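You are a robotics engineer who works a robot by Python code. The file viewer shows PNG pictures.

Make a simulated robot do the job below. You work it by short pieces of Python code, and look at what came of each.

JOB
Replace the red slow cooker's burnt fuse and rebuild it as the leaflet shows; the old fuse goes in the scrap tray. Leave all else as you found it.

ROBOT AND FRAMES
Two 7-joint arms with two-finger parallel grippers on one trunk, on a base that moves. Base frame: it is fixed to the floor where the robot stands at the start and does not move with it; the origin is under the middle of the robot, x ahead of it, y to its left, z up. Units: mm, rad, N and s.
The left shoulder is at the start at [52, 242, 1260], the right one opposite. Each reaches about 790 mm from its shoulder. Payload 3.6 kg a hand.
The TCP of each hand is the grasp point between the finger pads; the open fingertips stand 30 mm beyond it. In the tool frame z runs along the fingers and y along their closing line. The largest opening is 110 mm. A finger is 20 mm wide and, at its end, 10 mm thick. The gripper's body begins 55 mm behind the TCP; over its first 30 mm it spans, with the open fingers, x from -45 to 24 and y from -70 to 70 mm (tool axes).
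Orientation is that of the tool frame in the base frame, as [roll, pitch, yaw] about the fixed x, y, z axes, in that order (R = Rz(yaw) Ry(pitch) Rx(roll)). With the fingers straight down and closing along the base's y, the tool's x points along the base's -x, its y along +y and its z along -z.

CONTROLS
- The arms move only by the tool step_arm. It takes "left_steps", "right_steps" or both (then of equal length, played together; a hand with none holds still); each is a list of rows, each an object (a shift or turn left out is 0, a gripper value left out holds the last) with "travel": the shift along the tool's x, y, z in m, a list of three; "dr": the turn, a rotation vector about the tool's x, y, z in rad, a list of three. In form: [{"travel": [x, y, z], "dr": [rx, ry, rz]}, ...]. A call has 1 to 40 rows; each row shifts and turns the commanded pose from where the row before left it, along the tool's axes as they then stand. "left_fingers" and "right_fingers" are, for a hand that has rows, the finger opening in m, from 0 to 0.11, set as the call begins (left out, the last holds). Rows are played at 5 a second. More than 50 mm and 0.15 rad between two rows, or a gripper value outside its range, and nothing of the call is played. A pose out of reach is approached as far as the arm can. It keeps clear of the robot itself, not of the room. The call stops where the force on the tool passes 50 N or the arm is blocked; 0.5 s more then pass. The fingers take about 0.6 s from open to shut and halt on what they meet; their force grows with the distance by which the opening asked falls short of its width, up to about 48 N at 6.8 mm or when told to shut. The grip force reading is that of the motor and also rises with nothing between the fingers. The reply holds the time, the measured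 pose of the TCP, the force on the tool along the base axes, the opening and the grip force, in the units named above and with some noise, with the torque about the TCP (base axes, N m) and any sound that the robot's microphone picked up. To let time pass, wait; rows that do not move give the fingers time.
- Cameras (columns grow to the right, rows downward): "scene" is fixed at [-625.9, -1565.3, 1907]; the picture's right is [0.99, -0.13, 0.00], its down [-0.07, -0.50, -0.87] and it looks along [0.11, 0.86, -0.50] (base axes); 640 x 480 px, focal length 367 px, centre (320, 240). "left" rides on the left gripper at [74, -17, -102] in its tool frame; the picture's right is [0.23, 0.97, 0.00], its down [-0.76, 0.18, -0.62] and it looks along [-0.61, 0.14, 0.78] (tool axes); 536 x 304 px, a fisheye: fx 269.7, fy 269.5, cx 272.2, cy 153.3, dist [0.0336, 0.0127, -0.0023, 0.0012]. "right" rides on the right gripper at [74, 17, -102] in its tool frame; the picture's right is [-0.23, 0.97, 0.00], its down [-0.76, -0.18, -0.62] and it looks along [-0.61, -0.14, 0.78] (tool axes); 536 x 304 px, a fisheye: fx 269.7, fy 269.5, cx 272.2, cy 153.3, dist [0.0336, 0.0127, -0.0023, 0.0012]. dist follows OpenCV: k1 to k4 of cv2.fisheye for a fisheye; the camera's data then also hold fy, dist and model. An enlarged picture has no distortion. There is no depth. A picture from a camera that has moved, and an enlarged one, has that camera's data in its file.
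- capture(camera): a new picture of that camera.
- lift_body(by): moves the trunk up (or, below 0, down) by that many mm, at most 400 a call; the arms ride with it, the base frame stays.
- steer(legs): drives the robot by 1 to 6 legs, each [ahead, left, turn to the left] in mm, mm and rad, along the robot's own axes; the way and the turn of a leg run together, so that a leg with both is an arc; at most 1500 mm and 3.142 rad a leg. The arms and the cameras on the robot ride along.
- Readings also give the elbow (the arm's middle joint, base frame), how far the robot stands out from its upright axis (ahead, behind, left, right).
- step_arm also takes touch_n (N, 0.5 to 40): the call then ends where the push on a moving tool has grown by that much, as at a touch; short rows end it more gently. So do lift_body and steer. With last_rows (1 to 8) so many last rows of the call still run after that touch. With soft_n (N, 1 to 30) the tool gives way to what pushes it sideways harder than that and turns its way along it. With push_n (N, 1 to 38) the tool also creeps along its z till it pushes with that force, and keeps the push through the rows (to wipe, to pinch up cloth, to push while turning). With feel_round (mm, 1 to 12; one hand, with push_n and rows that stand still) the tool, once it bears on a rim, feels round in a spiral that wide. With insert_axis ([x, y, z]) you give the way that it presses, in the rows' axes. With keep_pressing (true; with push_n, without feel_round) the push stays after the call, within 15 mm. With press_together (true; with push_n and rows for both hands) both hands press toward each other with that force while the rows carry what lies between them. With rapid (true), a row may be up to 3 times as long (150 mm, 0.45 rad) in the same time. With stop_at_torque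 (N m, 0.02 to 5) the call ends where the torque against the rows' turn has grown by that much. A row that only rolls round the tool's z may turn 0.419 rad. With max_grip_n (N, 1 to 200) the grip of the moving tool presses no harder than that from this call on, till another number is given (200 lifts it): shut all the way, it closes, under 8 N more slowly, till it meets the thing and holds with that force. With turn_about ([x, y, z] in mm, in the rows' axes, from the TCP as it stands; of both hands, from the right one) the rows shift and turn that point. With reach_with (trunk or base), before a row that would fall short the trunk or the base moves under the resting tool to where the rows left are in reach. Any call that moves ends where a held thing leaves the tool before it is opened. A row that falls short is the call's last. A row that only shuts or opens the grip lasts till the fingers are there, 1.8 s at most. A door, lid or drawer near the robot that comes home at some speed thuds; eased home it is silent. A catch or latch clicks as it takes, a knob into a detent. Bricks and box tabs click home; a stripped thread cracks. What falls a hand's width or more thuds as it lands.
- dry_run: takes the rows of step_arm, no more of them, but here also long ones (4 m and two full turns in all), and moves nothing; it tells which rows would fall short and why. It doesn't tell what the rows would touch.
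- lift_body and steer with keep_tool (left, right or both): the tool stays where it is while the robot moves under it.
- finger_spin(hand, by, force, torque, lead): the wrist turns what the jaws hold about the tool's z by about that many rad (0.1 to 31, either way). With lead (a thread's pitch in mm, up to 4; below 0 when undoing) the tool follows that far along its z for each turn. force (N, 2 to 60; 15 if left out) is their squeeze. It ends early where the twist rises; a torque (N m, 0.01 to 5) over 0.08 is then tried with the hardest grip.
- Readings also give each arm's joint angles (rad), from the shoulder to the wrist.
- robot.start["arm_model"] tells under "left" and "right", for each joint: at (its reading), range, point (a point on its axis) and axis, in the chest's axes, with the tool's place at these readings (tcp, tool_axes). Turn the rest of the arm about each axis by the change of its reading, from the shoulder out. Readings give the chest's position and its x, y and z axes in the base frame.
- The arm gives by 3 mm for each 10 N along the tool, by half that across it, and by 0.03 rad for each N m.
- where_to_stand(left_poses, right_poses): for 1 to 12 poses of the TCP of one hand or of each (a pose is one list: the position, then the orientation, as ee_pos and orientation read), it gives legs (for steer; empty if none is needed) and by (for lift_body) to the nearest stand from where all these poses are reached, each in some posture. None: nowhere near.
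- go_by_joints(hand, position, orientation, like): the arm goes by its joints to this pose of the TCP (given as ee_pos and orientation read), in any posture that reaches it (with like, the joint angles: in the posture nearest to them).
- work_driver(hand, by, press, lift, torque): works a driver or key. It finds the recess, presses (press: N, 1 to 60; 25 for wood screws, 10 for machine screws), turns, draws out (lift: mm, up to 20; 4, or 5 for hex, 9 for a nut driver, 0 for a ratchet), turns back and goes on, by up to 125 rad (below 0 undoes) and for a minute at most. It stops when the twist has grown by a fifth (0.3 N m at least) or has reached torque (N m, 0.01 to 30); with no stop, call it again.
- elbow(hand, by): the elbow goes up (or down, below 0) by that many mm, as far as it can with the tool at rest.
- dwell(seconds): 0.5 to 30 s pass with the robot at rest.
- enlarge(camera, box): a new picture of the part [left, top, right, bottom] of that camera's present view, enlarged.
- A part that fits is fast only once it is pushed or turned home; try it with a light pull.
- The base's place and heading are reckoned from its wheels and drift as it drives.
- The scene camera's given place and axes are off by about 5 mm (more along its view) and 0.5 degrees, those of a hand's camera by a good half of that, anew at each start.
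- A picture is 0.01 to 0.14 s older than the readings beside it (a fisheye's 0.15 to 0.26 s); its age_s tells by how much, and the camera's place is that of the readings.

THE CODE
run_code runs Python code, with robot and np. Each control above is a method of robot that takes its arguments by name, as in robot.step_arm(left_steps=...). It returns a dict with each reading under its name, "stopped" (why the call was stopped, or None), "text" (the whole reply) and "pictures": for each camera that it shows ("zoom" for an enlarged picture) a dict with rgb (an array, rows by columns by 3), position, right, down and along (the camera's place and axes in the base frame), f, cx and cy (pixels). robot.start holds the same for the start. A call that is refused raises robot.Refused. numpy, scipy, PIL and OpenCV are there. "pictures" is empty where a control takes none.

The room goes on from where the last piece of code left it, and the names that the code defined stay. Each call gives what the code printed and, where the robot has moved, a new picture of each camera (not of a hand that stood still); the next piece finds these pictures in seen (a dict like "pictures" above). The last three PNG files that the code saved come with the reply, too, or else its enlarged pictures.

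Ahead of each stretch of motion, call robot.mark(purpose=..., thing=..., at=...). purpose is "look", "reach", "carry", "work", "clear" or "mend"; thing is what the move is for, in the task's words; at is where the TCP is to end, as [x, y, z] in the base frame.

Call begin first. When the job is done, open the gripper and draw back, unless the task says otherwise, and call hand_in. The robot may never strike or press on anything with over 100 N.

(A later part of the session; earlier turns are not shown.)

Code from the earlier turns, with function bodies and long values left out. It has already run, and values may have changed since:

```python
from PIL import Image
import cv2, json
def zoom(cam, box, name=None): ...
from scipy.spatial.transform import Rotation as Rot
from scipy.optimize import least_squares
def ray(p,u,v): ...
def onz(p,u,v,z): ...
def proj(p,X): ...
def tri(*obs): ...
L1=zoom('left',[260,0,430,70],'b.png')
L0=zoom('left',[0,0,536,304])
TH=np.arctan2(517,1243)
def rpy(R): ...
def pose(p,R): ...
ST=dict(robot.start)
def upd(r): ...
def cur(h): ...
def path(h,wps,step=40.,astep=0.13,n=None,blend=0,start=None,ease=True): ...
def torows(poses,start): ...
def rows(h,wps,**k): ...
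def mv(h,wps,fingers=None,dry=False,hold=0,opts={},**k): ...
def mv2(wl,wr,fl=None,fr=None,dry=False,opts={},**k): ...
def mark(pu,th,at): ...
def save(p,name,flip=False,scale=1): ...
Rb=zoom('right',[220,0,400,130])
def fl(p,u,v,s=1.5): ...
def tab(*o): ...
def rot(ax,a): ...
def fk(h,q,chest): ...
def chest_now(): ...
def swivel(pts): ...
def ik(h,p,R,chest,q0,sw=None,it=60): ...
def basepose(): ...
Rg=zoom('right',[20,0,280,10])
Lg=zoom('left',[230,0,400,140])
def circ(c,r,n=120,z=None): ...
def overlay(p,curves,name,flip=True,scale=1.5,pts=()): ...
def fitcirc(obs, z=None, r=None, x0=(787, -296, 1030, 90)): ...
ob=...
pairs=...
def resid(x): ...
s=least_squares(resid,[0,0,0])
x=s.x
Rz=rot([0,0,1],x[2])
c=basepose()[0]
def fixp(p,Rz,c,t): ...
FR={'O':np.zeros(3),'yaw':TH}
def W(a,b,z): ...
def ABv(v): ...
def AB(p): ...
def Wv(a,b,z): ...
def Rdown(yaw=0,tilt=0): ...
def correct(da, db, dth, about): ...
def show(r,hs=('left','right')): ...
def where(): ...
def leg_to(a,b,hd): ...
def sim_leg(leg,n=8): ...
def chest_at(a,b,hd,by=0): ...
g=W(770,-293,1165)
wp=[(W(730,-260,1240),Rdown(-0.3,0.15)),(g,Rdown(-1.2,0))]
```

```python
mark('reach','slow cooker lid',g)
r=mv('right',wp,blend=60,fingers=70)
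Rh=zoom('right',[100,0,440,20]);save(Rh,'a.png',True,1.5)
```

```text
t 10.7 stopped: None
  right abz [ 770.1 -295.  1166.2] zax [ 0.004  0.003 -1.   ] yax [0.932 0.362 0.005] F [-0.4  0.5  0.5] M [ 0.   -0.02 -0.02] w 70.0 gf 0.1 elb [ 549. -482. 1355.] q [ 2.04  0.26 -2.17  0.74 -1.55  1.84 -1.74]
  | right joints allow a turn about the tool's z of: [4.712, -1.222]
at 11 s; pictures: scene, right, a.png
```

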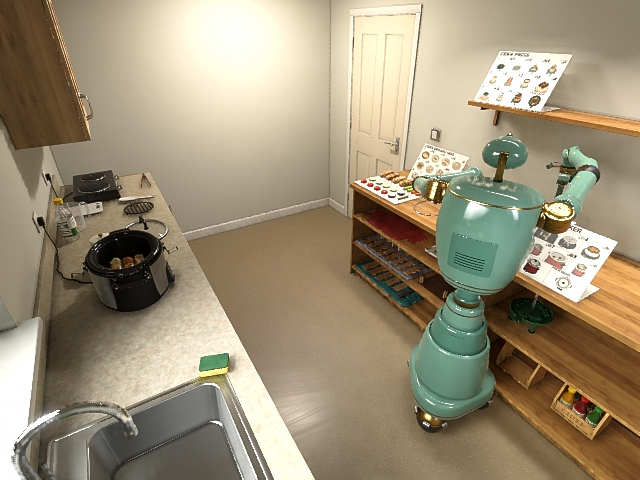

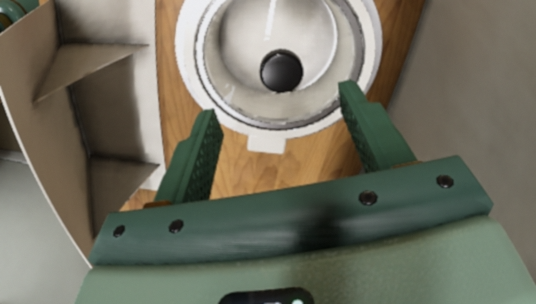

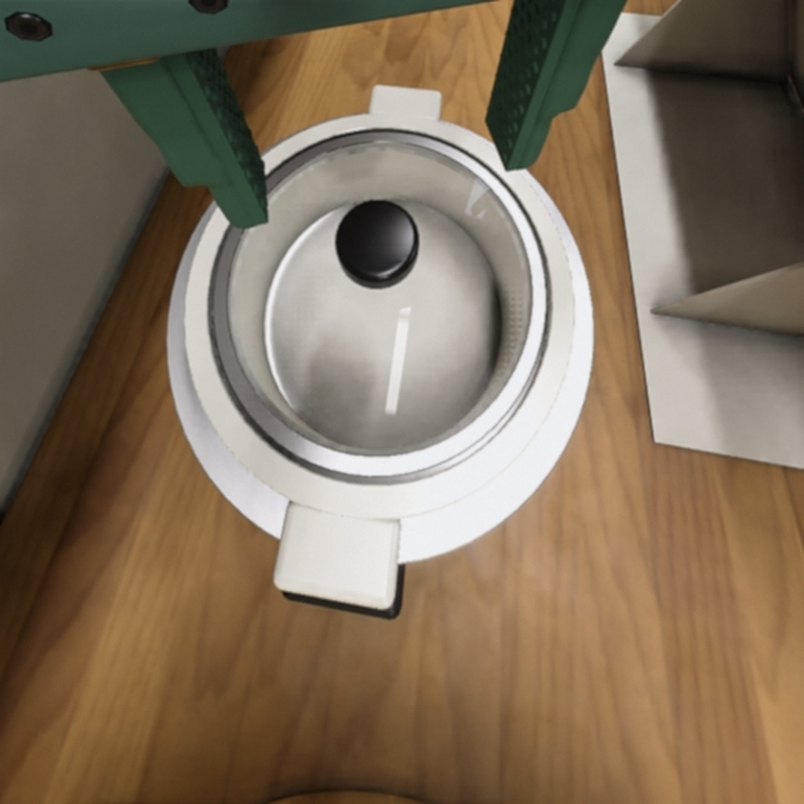

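```python
print('knob',tab(fl(Rh,377,237),fl(Rg,362,421)))
print('tabR far',tab(fl(Rh,375,86),fl(Rg,692,588)))
print('tabR near',tab(fl(Rh,440,93),fl(Rg,741,738)))
print('tabL far',tab(fl(Rh,275,584),fl(Rg,129,326)))
print('tabL near',tab(fl(Rh,391,606),fl(Rg,103,384)))
print('leaf flap corner',AB(onz(*fl(Rh,655,442),872)),AB(onz(*fl(Rh,603,30),872)))
def fingerlines(h):
    p,R=cur(h);w=ST[h+'_grip_width']/2;out=[]
    for s in(1,-1):
        pts=[[10,s*w,z] for z in np.linspace(-20,30,26)]+[[x,s*w,30] for x in np.linspace(10,-10,11)]+[[-10,s*w,z] for z in np.linspace(30,-20,26)]
        out.append(p+np.array(pts)@R.T)
    return out
Rfi=zoom('right',[170,60,390,200])
overlay(Rfi,fingerlines('right'),'b.png',scale=2)
```

```text
knob (array([ 776. , -295.5, 1068.9]), [3.1, 3.1])
tabR far (array([ 796.3, -405.8, 1028.9]), [2.6, 2.6])
tabR near (array([ 756.3, -405.4, 1029.3]), [2.7, 2.7])
tabL far (array([ 796.3, -183.8, 1023.1]), [3.0, 3.0])
tabL near (array([ 755.1, -185.3, 1031.4]), [2.9, 2.9])
leaf flap corner [ 594.673 -264.36   872.   ] [ 583.682 -645.148  872.   ]
at 11 s; pictures: b.png
```

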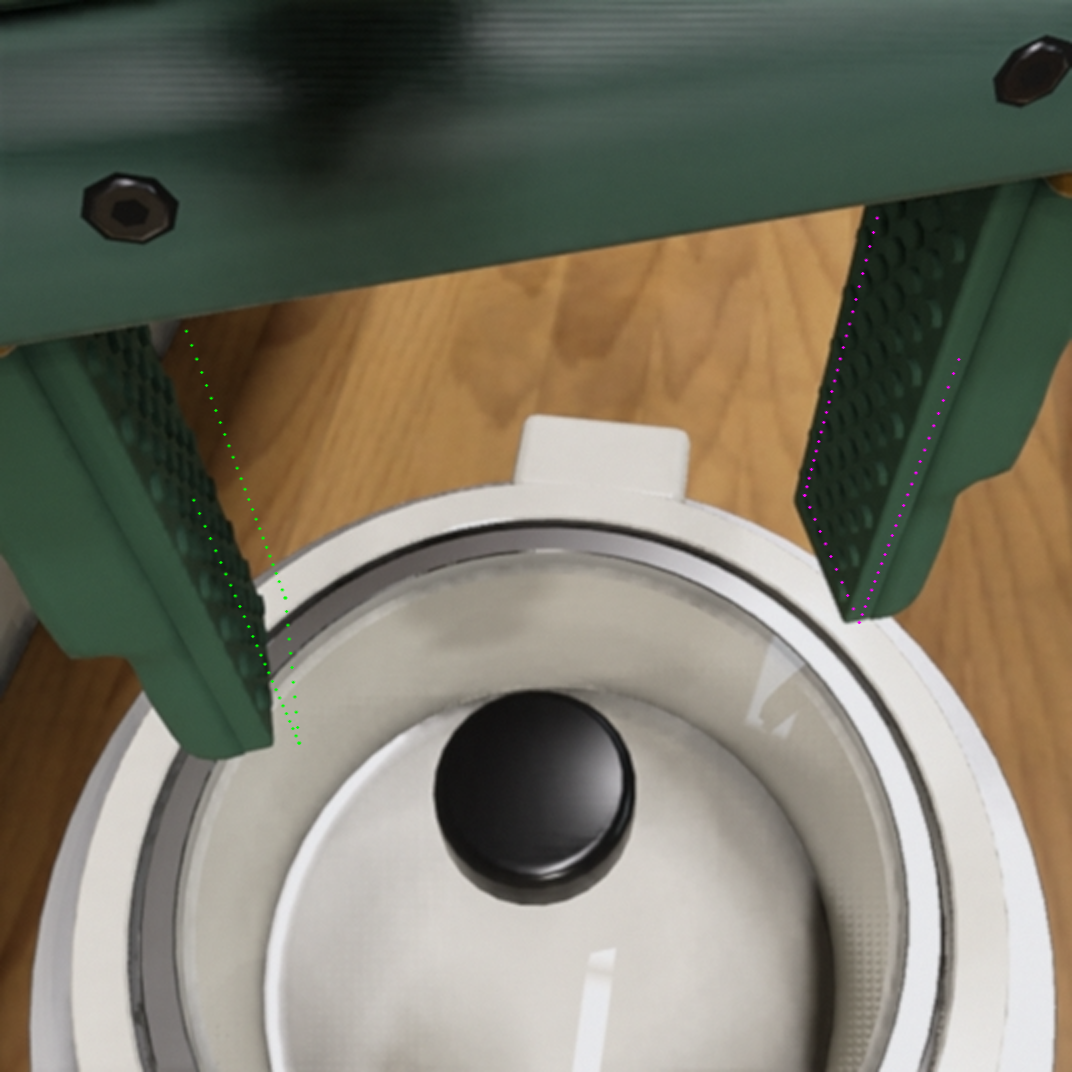

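```python
CAL={'left':np.zeros(6),'right':np.zeros(6)}
def cal(p,x):
    q=dict(p.get('raw',p));Rc=np.stack([q['right'],q['down'],q['along']],1)
    U,_,Vt=np.linalg.svd(Rc);Rc=U@Vt
    raw=p.get('raw',p)
    q['position']=raw['position']+Rc@x[:3];Rn=Rc@Rot.from_rotvec(x[3:6]).as_matrix()
    q['right'],q['down'],q['along']=Rn.T;q['raw']=raw
    return q
def tips(h):
    p,R=cur(h);w=ST[h+'_grip_width']/2
    return lambda sx,sy,dw=0: p+R@np.array([10*sx,sy*(w+dw),30])
tpR=tips('right')
fobsR=[(fl(Rfi,272,746,2),tpR,1,1),(fl(Rfi,262,600,2),tpR,-1,1),(fl(Rfi,848,622,2),tpR,1,-1),(fl(Rfi,796,500,2),tpR,-1,-1)]
prR=[[fl(Rh,*a),fl(Rg,*b)] for a,b in [((377,237),(362,421)),((375,86),(692,588)),((440,93),(741,738)),((275,584),(129,326)),((391,606),(103,384))]]
def dist_ray(o,X):
    O,d=ray(*o);v=X-O;return v-d*(v@d)
def calfit(fobs,tracks,sf=0.4,st=0.6,x0=None):
    def f(x):
        out=[x[:3]/2.5,x[3:6]/0.005,[(x[6]-0.7)/0.7]]
        for o,tp,sx,sy in fobs: out.append(dist_ray((cal(o[0],x),o[1],o[2]),tp(sx,sy,x[6]))/sf)
        for t in tracks:
            t2=[(cal(o[0],x),o[1],o[2]) for o in t];X,_=tri(*t2)
            for o in t2: out.append(dist_ray(o,X)/st)
        return np.concatenate(out)
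    s=least_squares(f,np.zeros(7) if x0 is None else x0,x_scale=[1,1,1,.003,.003,.003,1]);return s
s=calfit(fobsR,prR);print(s.x.round(4),s.cost);CAL['right']=s.x[:6]
for t in prR: print(tab(*[(cal(o[0],CAL['right']),o[1],o[2]) for o in t]))
def zoom(cam, box, name=None):
    p=robot.enlarge(camera=cam, box=box)['pictures']['zoom']
    if cam in CAL: p=cal(p,CAL[cam]);p['tcp']=cur(cam);p['w']=ST[cam+'_grip_width']
    if name: Image.fromarray(p['rgb']).save(name)
    return p
Rh_=cal(Rh,CAL['right']);Rg_=cal(Rg,CAL['right']);Rfi_=cal(Rfi,CAL['right'])
print('knob circle',fitcirc([fl(Rfi_,*a,2) for a in [(435,790),(465,718),(530,690),(600,715),(632,785)]]+[fl(Rg_,*a) for a in [(340,380),(315,405),(385,392),(411,445)]],x0=(775,-295,1070,18)))
ob=[fl(Rh_,*a) for a in [(186,320),(215,440),(285,497),(470,490),(560,400),(574,320),(470,135),(330,122)]]+[fl(Rg_,*a) for a in [(265,288),(190,316),(143,430),(165,560),(270,720),(600,785),(645,680),(560,490),(420,340)]]
print('crock rim',fitcirc(ob))
ob=[fl(Rh_,*a) for a in [(167,340),(200,460),(270,535),(420,562),(520,505),(593,345),(570,235),(190,250)]]+[fl(Rg_,*a) for a in [(113,460),(140,620),(230,770),(200,300)]]
print('liner flange',fitcirc(ob,x0=(775,-295,1005,100)))
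```

```text
[-1.495  0.899 -2.276  0.002 -0.004 -0.006  1.378] 3.2776309892380735
(array([ 774.4, -297.4, 1070.9]), [0.4, 0.4])
(array([ 795. , -408.6, 1030.3]), [0.1, 0.1])
(array([ 754.6, -407.7, 1031.6]), [0.1, 0.1])
(array([ 793.1, -186.5, 1029.1]), [0.0, 0.0])
(array([ 752.6, -187.9, 1037.2]), [0.0, 0.0])
knob circle (array([ 774.8, -297.4, 1070.9,   17.2]), 0.63)
crock rim (array([ 773. , -296.4, 1031.5,   90. ]), 1.65)
liner flange (array([ 773.3, -297.7, 1009.2,  105.4]), 1.13)
at 11 s; pictures: none, as the robot has not moved
```

```python
CK=np.array([774.3,-297.3])
g=W(*CK,1082)
mark('reach','slow cooker lid',g)
r=mv('right',[(W(*CK,1125),Rdown(-1.2)),(g,Rdown(-1.2))],fingers=60,step=30)
def grip(h,w=0,n=200,rows_=1):
    r=upd(robot.step_arm(**{h+'_steps':[{'travel':[0,0,0]}]*rows_,h+'_fingers':w/1000},max_grip_n=n));show(r,(h,));return r
r=grip('right',0,35)
lid_grip=cur('right')
```

```text
t 12.2 stopped: None
  right abz [ 775.1 -298.7 1081.5] zax [-0.004 -0.008 -1.   ] yax [ 0.932  0.363 -0.007] F [-0.1 -0.5  0.4] M [ 0.02 -0.03  0.01] w 59.9 gf 0.0 elb [ 560. -484. 1307.] q [ 1.89  0.28 -2.14  0.78 -1.56  1.67 -1.64]
  | right joints allow a turn about the tool's z of: [4.538, -1.222]
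t 13.4 stopped: None
  right abz [ 774.5 -298.  1083. ] zax [ 0.002 -0.004 -1.   ] yax [0.933 0.361 0.   ] F [0.5 1.5 2.7] M [ 0.14 -0.17 -0.02] w 34.9 gf 31.4 elb [ 559. -486. 1310.] q [ 1.89  0.29 -2.14  0.8  -1.56  1.66 -1.63]
  | right joints allow a turn about the tool's z of: [4.538, -1.222]
at 13 s; pictures: scene, right
```

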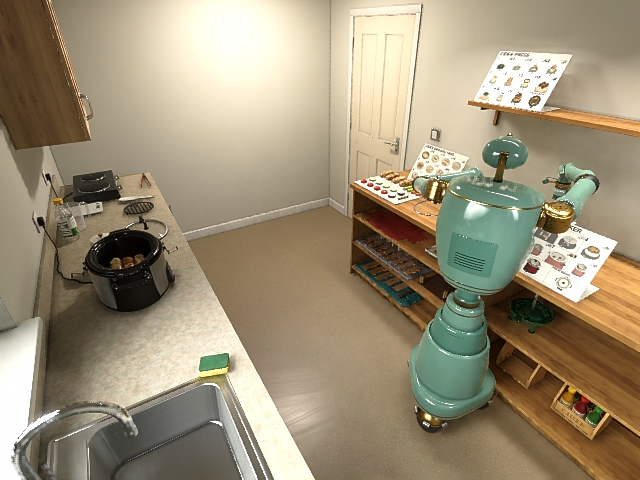

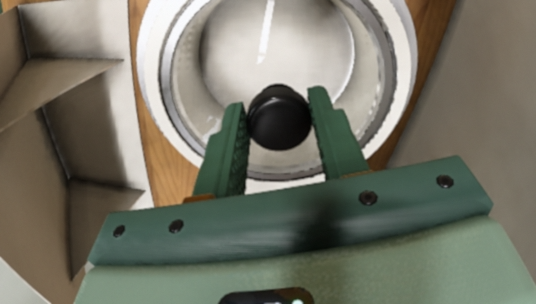

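```python
LIDP=np.array([500,-860.])
wp=[(W(*CK,1150),Rdown(-1.2)),(W(720,-560,1150),Rdown(-1.6)),(W(690,-840,1110),Rdown(-2.0)),(W(*LIDP,1010),Rdown(-2.3)),(W(*LIDP,942),Rdown(-2.3))]
r=mv('right',wp,blend=60,dry=True)
if 'every row' in r['text']:
    mark('carry','slow cooker lid',W(*LIDP,927))
    r=mv('right',wp,blend=60)
    if not r['stopped']:
        r=mv('right',[(W(*LIDP,915),Rdown(-2.3))],step=4,ease=False,opts=dict(touch_n=3))
```

```text
dry 24 every row is in reach
t 18.7 stopped: None
  right abz [ 497.9 -859.9  940.7] zax [-0.006 -0.001 -1.   ] yax [ 0.746 -0.666 -0.004] F [-1.   0.4 -3. ] M [ 0.04  0.01 -0.03] w 34.9 gf 31.5 elb [ 213. -846. 1172.] q [ 2.07  2.26 -2.09  1.82 -2.41  1.75 -1.33]
  | right joints allow a turn about the tool's z of: [4.538, -1.92]
t 20.5 stopped: stopped in row 7 (right hand): the force on the tool changed by as much as was asked; the commanded pose now lies on the row's line, as far along as the tool got
  right abz [ 500.8 -860.4  923.7] zax [-0.005 -0.003 -1.   ] yax [ 0.746 -0.666 -0.002] F [ 0.1  0.  -2. ] M [-0.02  0.03 -0.02] w 34.9 gf 31.8 elb [ 217. -847. 1169.] q [ 2.09  2.25 -2.15  1.78 -2.4   1.69 -1.31]
  | right joints allow a turn about the tool's z of: [4.538, -1.92]
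  | stopped in row 7 (right hand): the force on the tool changed by as much as was asked; the commanded pose now lies on the row's line, as far along as the tool got
at 21 s; pictures: scene, right
```

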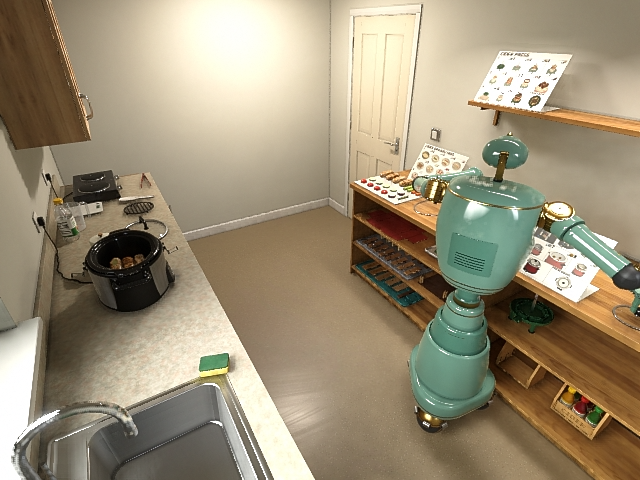

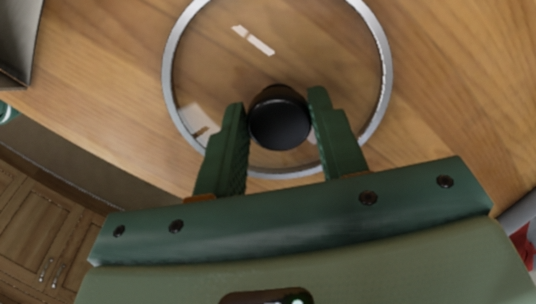

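```python
lid_park=cur('right');lid_park_t=AB(lid_park[0])
mark('clear','slow cooker lid',W(*LIDP,1000))
r=grip('right',66,200)
g=W(774.8,-387,1105)
wp=[(W(*LIDP,1020),Rdown(-2.3)),(W(640,-830,1150),Rdown(-2.6)),(W(730,-560,1170),Rdown(-2.95)),(W(774.8,-387,1150),Rdown(-np.pi)),(g,Rdown(-np.pi))]
r=mv('right',wp,blend=60,dry=True)
if 'every row' in r['text']:
    mark('reach','crock',g)
    r=mv('right',wp,blend=60)
    Ri=zoom('right',[130,0,536,100]);save(Ri,'a.png',True,1.5)
```

```text
t 21.1 stopped: None
  right abz [ 501.4 -861.2  922.3] zax [-0.002  0.007 -1.   ] yax [ 0.746 -0.666 -0.006] F [-0.2  0.1  1. ] M [0.   0.   0.04] w 65.7 gf 0.0 elb [ 216. -846. 1169.] q [ 2.09  2.26 -2.14  1.78 -2.39  1.69 -1.31]
  | right joints allow a turn about the tool's z of: [4.538, -1.92]
dry 22 every row is in reach
t 25.9 stopped: None
  right abz [ 772.7 -384.8 1104.5] zax [-0.002 -0.007 -1.   ] yax [-0.002 -1.     0.007] F [ 0.1 -0.8 -1.2] M [0.01 0.   0.01] w 65.7 gf 0.1 elb [ 566. -584. 1255.] q [ 1.62  0.62 -1.35  1.1  -2.45  2.16  0.13]
  | right joints allow a turn about the tool's z of: [2.967, -3.316]
at 26 s; pictures: scene, right, a.png
```

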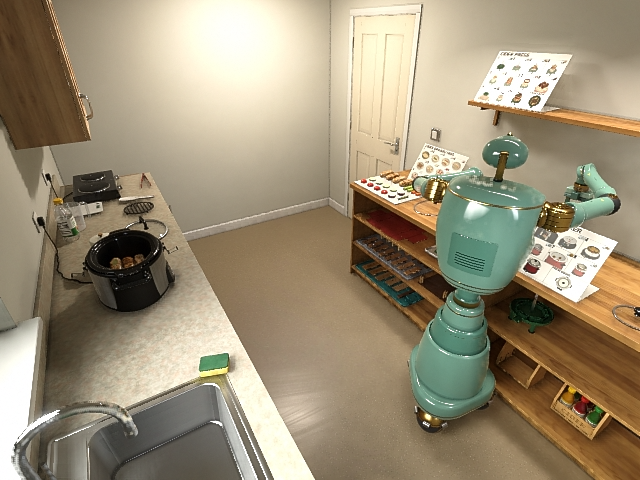

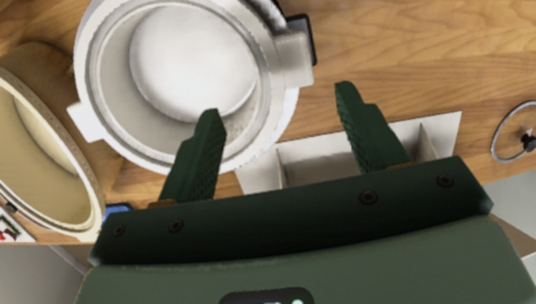

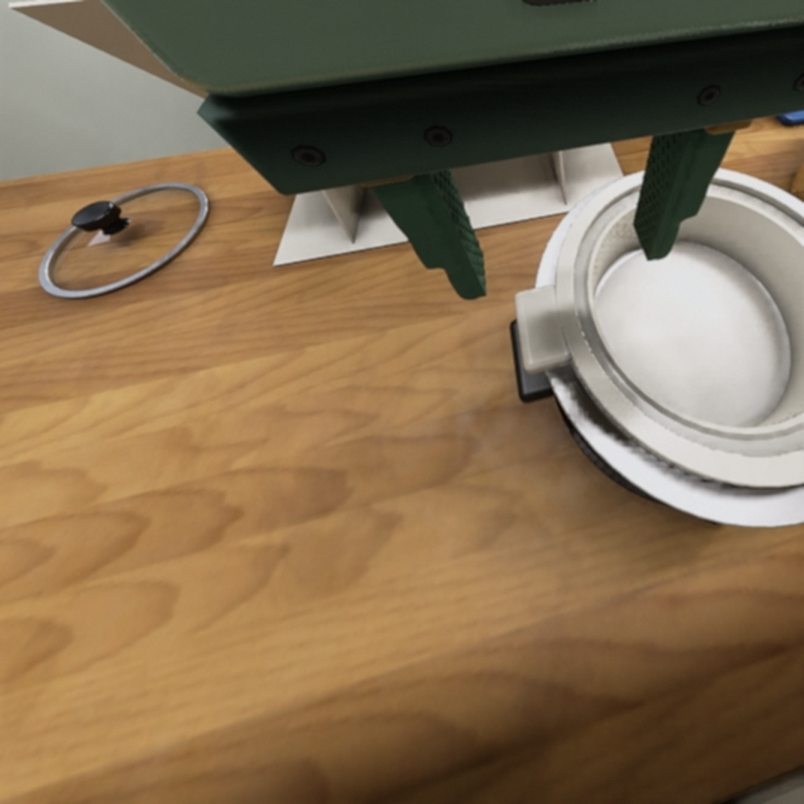

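```python
Rj=zoom('right',[80,0,340,130])
overlay(Rj,[circ((*CK,1031),90),circ((*CK,1031),80),circ((*CK,1024),71),circ((*CK,1009),105)],'a.png',scale=2,pts=[W(795,-408.5,1031),W(754.6,-408,1031)])
```

```text
at 26 s; pictures: a.png
```

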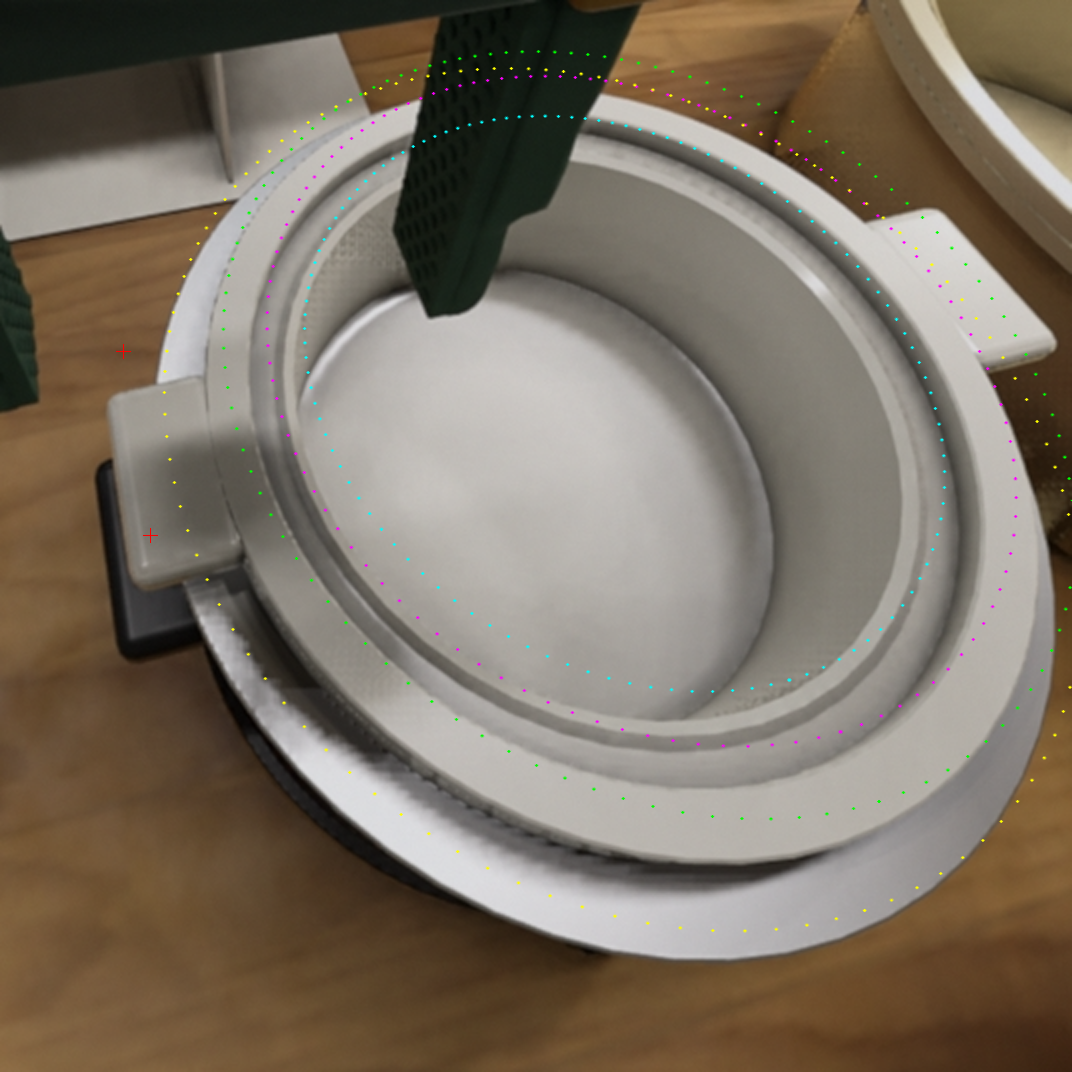

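```python
r=robot.capture(camera='right');print(r.keys(), r['text'])
Rk=zoom('right',[80,0,340,130])
print(Rj['position'],Rk['position'],Rj['age_s'],Rk['age_s'],np.abs(Rj['rgb'].astype(int)-Rk['rgb']).mean())
Pt,Rt=cur('right');print('cam in tool',Rt.T@(Rk['raw']['position']-Pt),Rt.T@Rk['raw']['along'])
obsj={'Rfar':(140,580),'Rnear':(108,400),'Lfar':(1057,343),'Lnear':(934,208)}
for k,v in obsj.items(): print(k,AB(onz(*fl(Rj,*v,2),1031)).round(1))
obh={'Rfar':(375,86),'Rnear':(440,93),'Lfar':(275,584),'Lnear':(391,606)}
obg={'Rfar':(692,588),'Rnear':(741,738),'Lfar':(129,326),'Lnear':(103,384)}
for k in obsj: print(k,tab(fl(Rj,*obsj[k],2),fl(Rh_,*obh[k])),tab(fl(Rj,*obsj[k],2),fl(Rg_,*obg[k])))
prR2=[prR[0]]+[[fl(Rj,*obsj[k],2),fl(Rh,*obh[k]),fl(Rg,*obg[k])] for k in obsj]
s=calfit(fobsR,prR2);print(s.x.round(4),s.cost)
for t in prR2: print(tab(*[(cal(o[0],s.x),o[1],o[2]) for o in t]))
```

```text
dict_keys(['stopped', 'text', 'taken', 'pictures']) taken
[ 934.189  -12.574 1209.629] [ 934.189  -12.574 1209.629] 0.222 0.222 10.208105925595902
cam in tool [  73.409   17.99  -102.831] [-0.605 -0.14   0.784]
Rfar [ 802.7 -411.7 1031. ]
Rnear [ 765.3 -413.  1031. ]
Lfar [ 800.4 -202.4 1031. ]
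Lnear [ 761.8 -203.1 1031. ]
Rfar (array([ 798.2, -413.4, 1021.8]), [2.4, 2.4]) (array([ 800.3, -412.4, 1022. ]), [0.2, 0.2])
Rnear (array([ 756.8, -415.3, 1018.9]), [3.0, 3.0]) (array([ 760.3, -413.4, 1019.9]), [0.3, 0.3])
Lfar (array([ 795.7, -184.4, 1014.5]), [0.4, 0.4]) (array([ 798. , -185.4, 1018. ]), [2.2, 2.2])
Lnear (array([ 752.9, -184.5, 1013.9]), [0.8, 0.8]) (array([ 758. , -186.7, 1020.2]), [3.8, 3.8])
[-2.52   3.973 -4.102  0.019  0.003  0.006  1.849] 59.09923446072738
(array([ 776.2, -299.5, 1059.8]), [1.0, 1.0])
(array([ 798.5, -415.4, 1015.3]), [1.5, 1.3, 0.7])
(array([ 756.7, -416.2, 1014.3]), [1.4, 1.8, 0.5])
(array([ 798.2, -180.9, 1009.4]), [0.5, 1.1, 0.9])
(array([ 755.8, -182. , 1011.8]), [2.0, 2.3, 2.5])
at 26 s; pictures: 091_zoom.png
```

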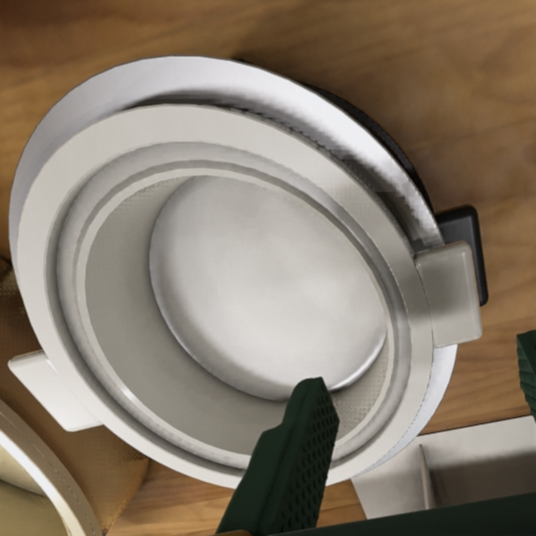

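```python
r=upd(robot.dwell(seconds=0.5));show(r,('right',))
Rj=zoom('right',[80,0,340,130])
overlay(Rj,[circ((*CK,1031),90),circ((*CK,1031),80),circ((*CK,1024),71),circ((*CK,1009),105)],'a.png',scale=2,pts=[W(795,-408.5,1031),W(754.6,-408,1031)])
```

```text
t 26.4 stopped: None
  right abz [ 772.6 -384.9 1104.9] zax [-0.    -0.007 -1.   ] yax [-0.002 -1.     0.007] F [-0.3 -0.2 -0.2] M [-0.01  0.02  0.  ] w 65.7 gf 0.1 elb [ 567. -585. 1252.] q [ 1.62  0.62 -1.35  1.1  -2.45  2.16  0.13]
at 26 s; pictures: scene, a.png
```

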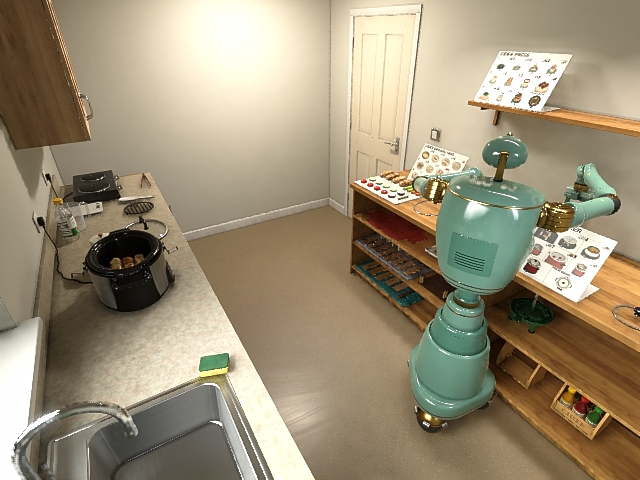

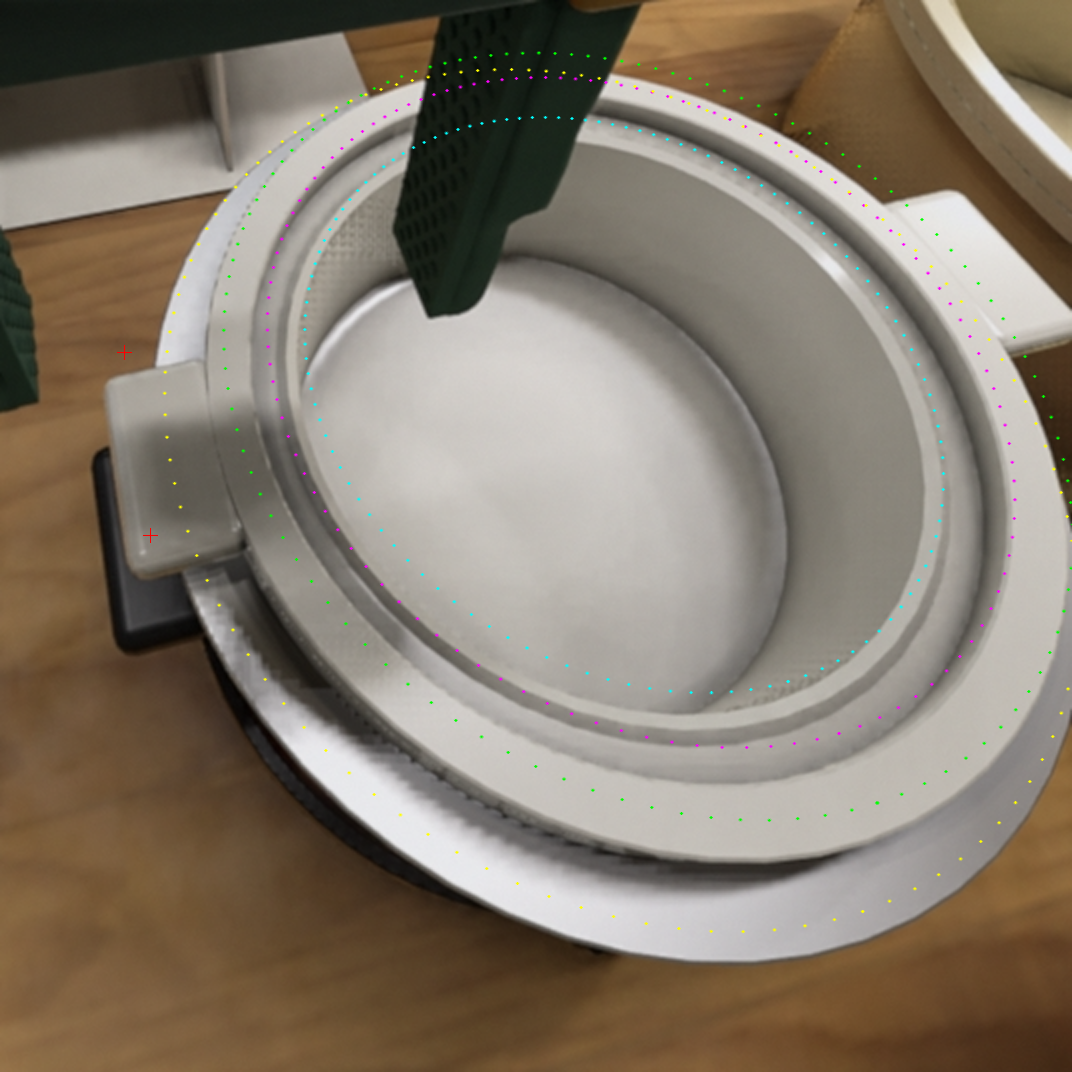

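```python
obsj={'Rfar':(136,572),'Rnear':(107,382),'Lnear':(951,191)}
def calfit2(fobs,tracks,free=(),sf=0.4,st=0.6):
    def P(o,x):
        q=cal(o[0],x)
        for i,(pp,dv) in enumerate(free):
            if q['raw'] is pp.get('raw',pp): q['position']=q['position']+dv*x[7+i]
        return (q,o[1],o[2])
    def f(x):
        out=[x[:3]/2.5,x[3:6]/0.005,[(x[6]-0.7)/0.7],x[7:]/8]
        for o,tp,sx,sy in fobs: out.append(dist_ray((cal(o[0],x),o[1],o[2]),tp(sx,sy,x[6]))/sf)
        for t in tracks:
            t2=[P(o,x) for o in t];X,_=tri(*t2)
            for o in t2: out.append(dist_ray(o,X)/st)
        return np.concatenate(out)
    s=least_squares(f,np.zeros(7+len(free)),x_scale=[1,1,1,.003,.003,.003,1]+[1]*len(free))
    for t in tracks: print(tab(*[P(o,s.x) for o in t]))
    print(s.x.round(4),round(s.cost,1));return s
prR2=[prR[0],prR[3]]+[[fl(Rj,*obsj[k],2),fl(Rh,*obh[k]),fl(Rg,*obg[k])] for k in obsj]
s=calfit2(fobsR,prR2,free=[(Rh,Wv(-0.3,0.3,0.9))])
CAL['right']=s.x[:6];Rj=cal(Rj,CAL['right']);Rg_=cal(Rg,CAL['right'])
ob=[fl(Rj,*a,2) for a in [(208,330),(240,200),(350,110),(700,100),(880,200),(1040,430),(1060,640),(950,812),(740,862),(500,805),(320,665)]]+[fl(Rg_,*a) for a in [(265,288),(190,316),(143,430),(165,560),(270,720),(600,785),(645,680),(560,490),(420,340)]]
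c,e=fitcirc(ob);print('crock rim',c,e)
ob=[fl(Rj,*a,2) for a in [(301,340),(330,220),(600,143),(800,250),(924,500),(860,655),(690,714),(480,650),(360,530)]]
print('inner',fitcirc(ob,z=c[2]-3))
```

```text
(array([ 776.7, -299.5, 1062.9]), [0.4, 0.4])
(array([ 796.8, -184.5, 1018. ]), [0.2, 0.2])
(array([ 798.4, -414.4, 1019.5]), [0.6, 0.4, 0.4])
(array([ 756.4, -413.9, 1020.7]), [0.4, 0.4, 0.3])
(array([ 755.3, -185.6, 1024.4]), [0.4, 0.7, 0.6])
[-2.03   2.16  -5.287  0.006 -0.001 -0.     2.047 -5.268] 10.8
crock rim [ 775.9 -297.6 1021.1   94.8] 2.25
inner (array([ 777.2, -299.5, 1018.1,   71.8]), 1.13)
at 26 s; pictures: none, as the robot has not moved
```

```python
g=W(776.5,-392,1030)
mark('reach','crock',g)
r=mv('right',[(W(776.5,-392,1075),Rdown(-np.pi)),(g,Rdown(-np.pi))],step=22,hold=1)
r=grip('right',0,200,2)
crock_grip=cur('right');crock_grip_t=AB(crock_grip[0])
Rk=zoom('right',[100,20,400,220]);save(Rk,'a.png',True,1.5)
```

```text
t 27.7 stopped: None
  right abz [ 777.1 -391.7 1029. ] zax [ 0.003  0.001 -1.   ] yax [ 0.01  -1.    -0.001] F [-0.7 -0.1 -0.2] M [ 0.    0.   -0.01] w 65.7 gf 0.0 elb [ 565. -586. 1212.] q [ 1.46  0.63 -1.3   1.09 -2.44  1.98  0.19]
  | right joints allow a turn about the tool's z of: [2.967, -3.316]
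t 29.3 stopped: None
  right abz [ 777.  -391.6 1029.5] zax [-0.     0.012 -1.   ] yax [ 0.007 -1.    -0.012] F [-0.1  0.2  3.1] M [ 0.32 -0.02 -0.05] w 45.3 gf 47.7 elb [ 562. -589. 1212.] q [ 1.45  0.63 -1.3   1.09 -2.43  1.97  0.19]
  | right joints allow a turn about the tool's z of: [2.967, -3.316]
at 29 s; pictures: scene, right, a.png
```

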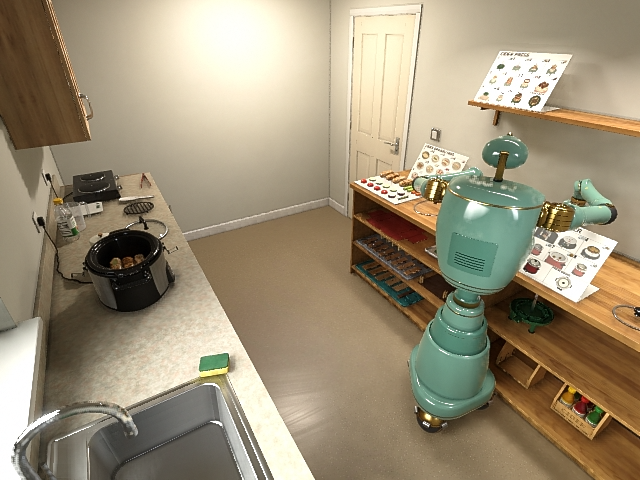

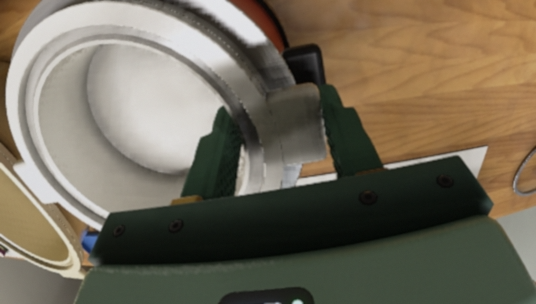

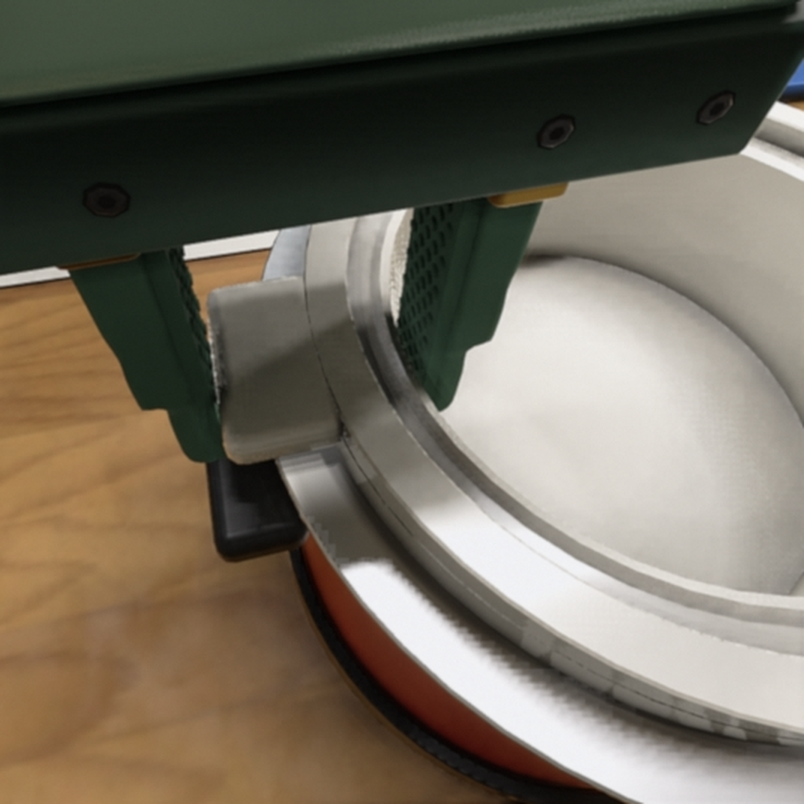

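```python
CROCKP=np.array([705,-900.])
mark('carry','crock',W(*CROCKP,955))
r=mv('right',[(W(777,-391.6,1060),None)],step=10,hold=2)
Rl=zoom('right',[100,20,400,220]);save(Rl,'a.png',True,1.5)
```

```text
t 31.6 stopped: None
  right abz [ 777.  -392.1 1058.8] zax [-0.001  0.005 -1.   ] yax [ 0.01  -1.    -0.005] F [-0.  -0.1 -8.4] M [-0.75  0.02  0.01] w 44.7 gf 45.4 elb [ 565. -589. 1224.] q [ 1.51  0.63 -1.3   1.09 -2.46  2.06  0.14]
  | right joints allow a turn about the tool's z of: [2.967, -3.316]
at 32 s; pictures: scene, right, a.png
```

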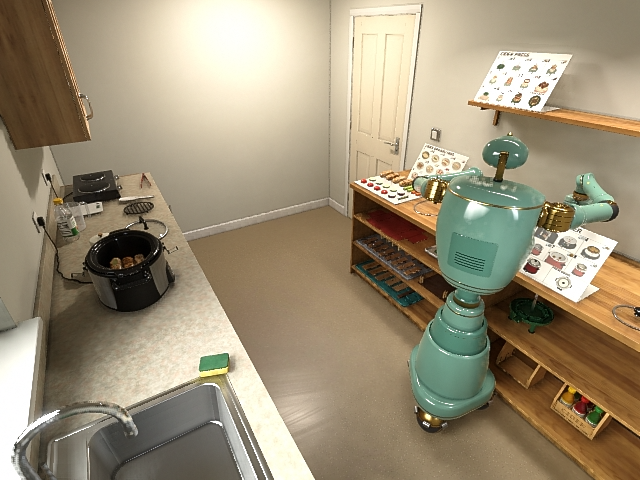

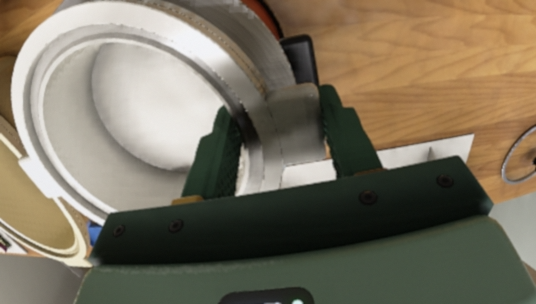

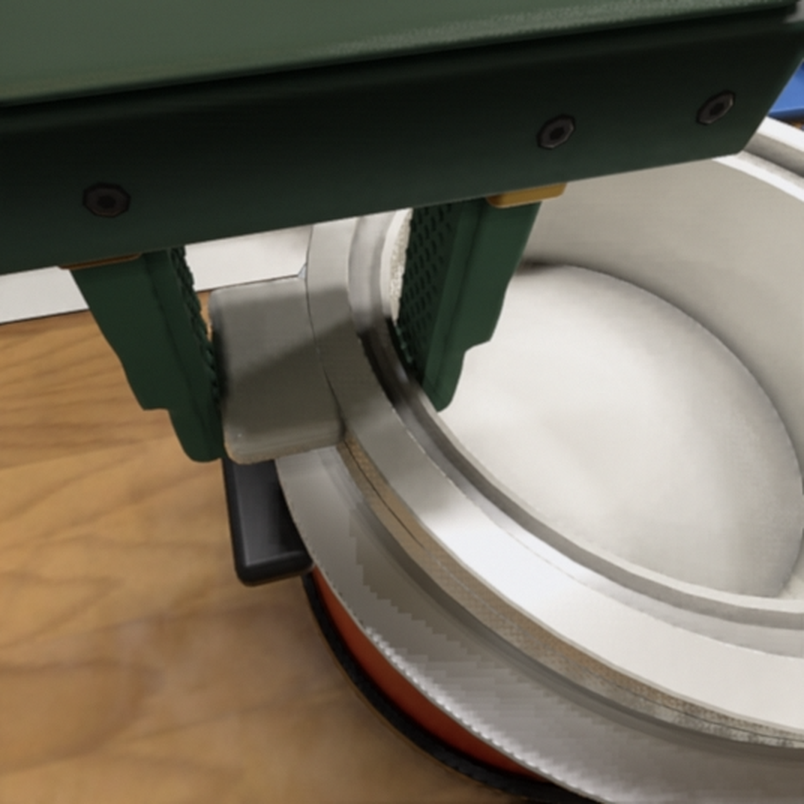

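```python
R_=cur('right')[1]
Rlev=rot(Wv(1,0,0),0.02)@R_
wp=[(W(777,-392,1150),R_),(W(745,-600,1150),R_),(W(*CROCKP,1110),Rlev),(W(*CROCKP,995),Rlev)]
r=mv('right',wp,blend=40,step=32,dry=True)
if 'every row' in r['text']:
    r=mv('right',wp,blend=40,step=32)
    if not r['stopped']:
        r=mv('right',[(W(*CROCKP,925),None)],step=4,ease=False,opts=dict(touch_n=6))
```

```text
dry 24 every row is in reach
t 37.5 stopped: None
  right abz [ 703.6 -899.4  997.3] zax [-0.003  0.017 -1.   ] yax [ 0.004 -1.    -0.017] F [ 0.8  0.2 -8.5] M [-0.73 -0.01  0.05] w 44.7 gf 45.7 elb [ 433. -805. 1241.] q [ 1.36  1.46 -1.51  0.82 -1.91  1.65 -0.75]
  | right joints allow a turn about the tool's z of: [3.665, -2.269]
t 40.9 stopped: stopped in row 15 (right hand): the force on the tool changed by as much as was asked; the commanded pose now lies on the row's line, as far along as the tool got
  right abz [ 703.8 -900.6  950.6] zax [-0.     0.031 -1.   ] yax [ 0.006 -1.    -0.031] F [-1.3 -0.3 -8.1] M [-0.76 -0.04 -0.01] w 44.7 gf 45.7 elb [ 450. -792. 1224.] q [ 1.22  1.39 -1.52  0.7  -1.73  1.51 -0.77]
  | right joints allow a turn about the tool's z of: [3.665, -2.269]
  | stopped in row 15 (right hand): the force on the tool changed by as much as was asked; the commanded pose now lies on the row's line, as far along as the tool got
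at 41 s; pictures: scene, right
```

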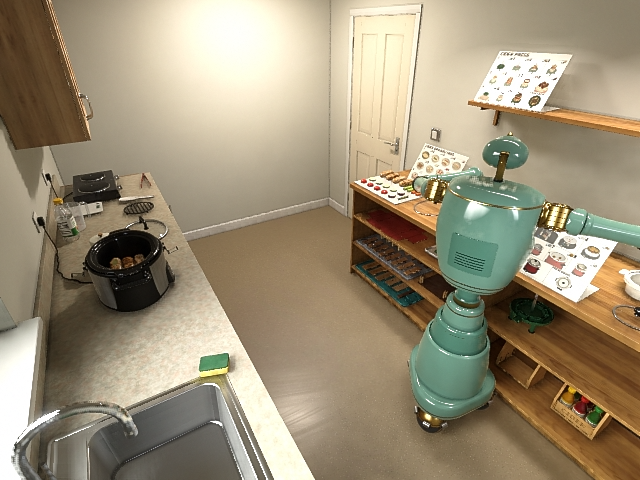

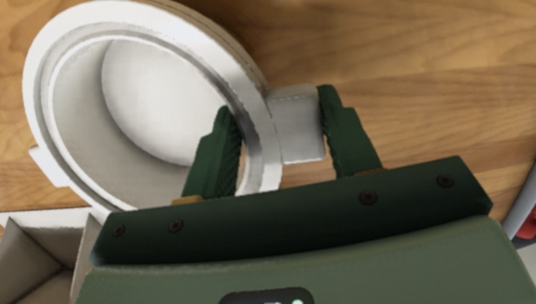

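```python
r=mv('right',[(W(704,-900.5,943),None)],step=2.5,ease=False,hold=2)
```

```text
t 42.1 stopped: None
  right abz [ 703.5 -898.6  946.4] zax [ 0.003  0.057 -0.998] yax [ 0.003 -0.998 -0.057] F [-0.2 -3.5  1.7] M [0.47 0.01 0.  ] w 44.7 gf 45.6 elb [ 448. -791. 1217.] q [ 1.19  1.38 -1.51  0.67 -1.69  1.51 -0.8 ]
  | right joints allow a turn about the tool's z of: [3.665, -2.269]
at 42 s; pictures: scene, right
```

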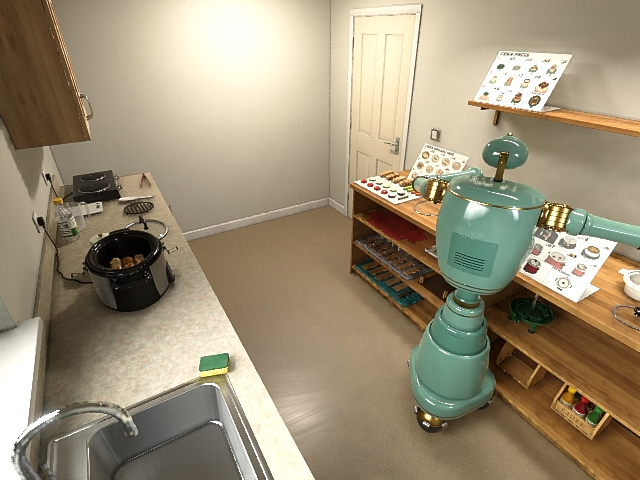

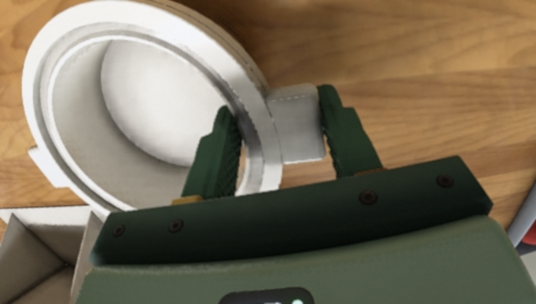

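```python
crock_park=cur('right');crock_park_t=AB(crock_park[0])
mark('clear','crock',W(704,-900,1030))
r=grip('right',68,200)
def RB(x,y,z):
    p,h=basepose();return p+rot([0,0,1],h)@np.array([x,y,z],float)
Lst=(135,-400,-0.35)
def prepos(tp,st):
    v=rot([0,0,1],-st[2])@(np.array(tp,float)-np.array([st[0],st[1],0]));return RB(*v)
hd=basepose()[1]-FR['yaw']
gl=prepos((776,-297,1140),Lst);Rl_=Rdown(hd-Lst[2]);print(AB(gl))
gr=RB(200,-560,1130);print(AB(gr))
pl=AB(cur('left')[0])
wl=[(W(pl[0],pl[1]+20,1120),Rdown(hd+0.1)),(gl,Rl_)]
wr=[(W(703.5,-899,1040),Rdown(-np.pi)),(gr,Rdown(-2.4))]
r=mv2(wl,wr,blend=40,dry=True)
```

```text
t 44.2 stopped: None
  right abz [ 703.2 -900.3  945.7] zax [ 0.003  0.025 -1.   ] yax [ 0.006 -1.    -0.025] F [-0.1  0.2  0. ] M [-0.04  0.02 -0.02] w 67.5 gf 0.0 elb [ 448. -791. 1217.] q [ 1.2   1.38 -1.52  0.7  -1.71  1.49 -0.76]
  | right joints allow a turn about the tool's z of: [3.665, -2.269]
[ 497.89   169.773 1140.   ]
[ 516.42  -780.258 1130.   ]
dry 10 every row is in reach
at 44 s; pictures: scene, right
```

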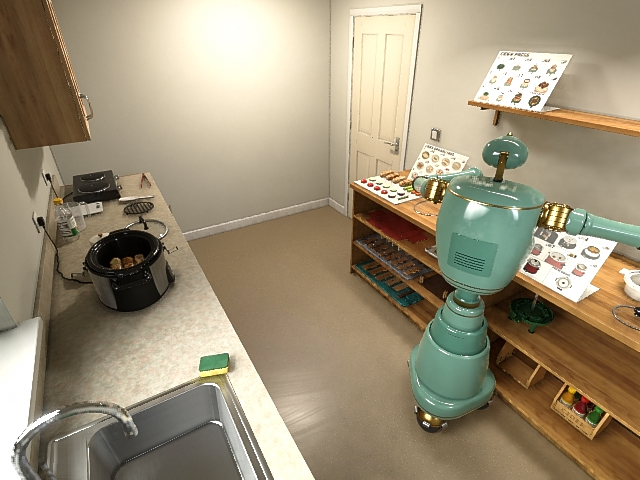

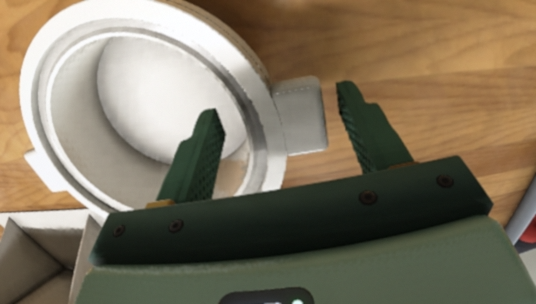

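```python
mark('clear','crock',gr)
r=mv2(wl,wr,blend=40,fl=50)
leg=leg_to(*Lst);print(leg);sim_leg(leg,6)
```

```text
t 46.7 stopped: None
  left abz [ 497.5  170.2 1139.9] zax [ 0.002 -0.003 -1.   ] yax [-0.691  0.723 -0.004] F [0.1 0.6 0.2] M [ 0.02  0.01 -0.01] w 50.4 gf 0.0 elb [ 218.  165. 1249.] q [ 1.58  0.71 -1.17  1.25  2.31 -2.4   1.75]
  right abz [ 515.1 -780.3 1128.8] zax [-0.002 -0.008 -1.   ] yax [ 0.673 -0.739  0.005] F [ 0.9  0.5 -1.1] M [ 0.    0.01 -0.02] w 67.5 gf 0.0 elb [ 240. -859. 1298.] q [ 1.45  2.14 -1.25  2.09 -2.07  2.   -1.02]
  | left joints allow a turn about the tool's z of: [5.061, -1.396]
  | right joints allow a turn about the tool's z of: [4.538, -2.094]
[26.697225358632505, -53.40801633595734, -0.7658374157297259]
[ 107. -349.] 0.42 gap 56 L [ 497.  170. 1140.] Le [ 218.  165. 1249.] R [ 515. -780. 1129.] Re [ 240. -859. 1298.]
[ 116. -357.] 0.26 gap 66 L [ 581.   96. 1140.] Le [ 303.  134. 1249.] R [ 453. -846. 1129.] Re [ 169. -881. 1298.]
[ 123. -367.] 0.11 gap 80 L [ 652.   11. 1140.] Le [ 383.   90. 1249.] R [ 382. -901. 1129.] Re [  96. -893. 1298.]
[ 129. -377.] -0.04 gap 84 L [ 709.  -85. 1140.] Le [ 455.   34. 1249.] R [ 303. -945. 1129.] Re [  22. -893. 1298.]
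[ 133. -388.] -0.2 gap 58 L [ 750. -188. 1140.] Le [ 518.  -32. 1249.] R [ 218. -976. 1129.] Re [ -52. -882. 1298.]
[ 135. -400.] -0.35 gap 35 L [ 776. -296. 1140.] Le [ 571. -106. 1249.] R [ 130. -994. 1129.] Re [-123. -860. 1298.]
at 47 s; pictures: scene, right, left
```

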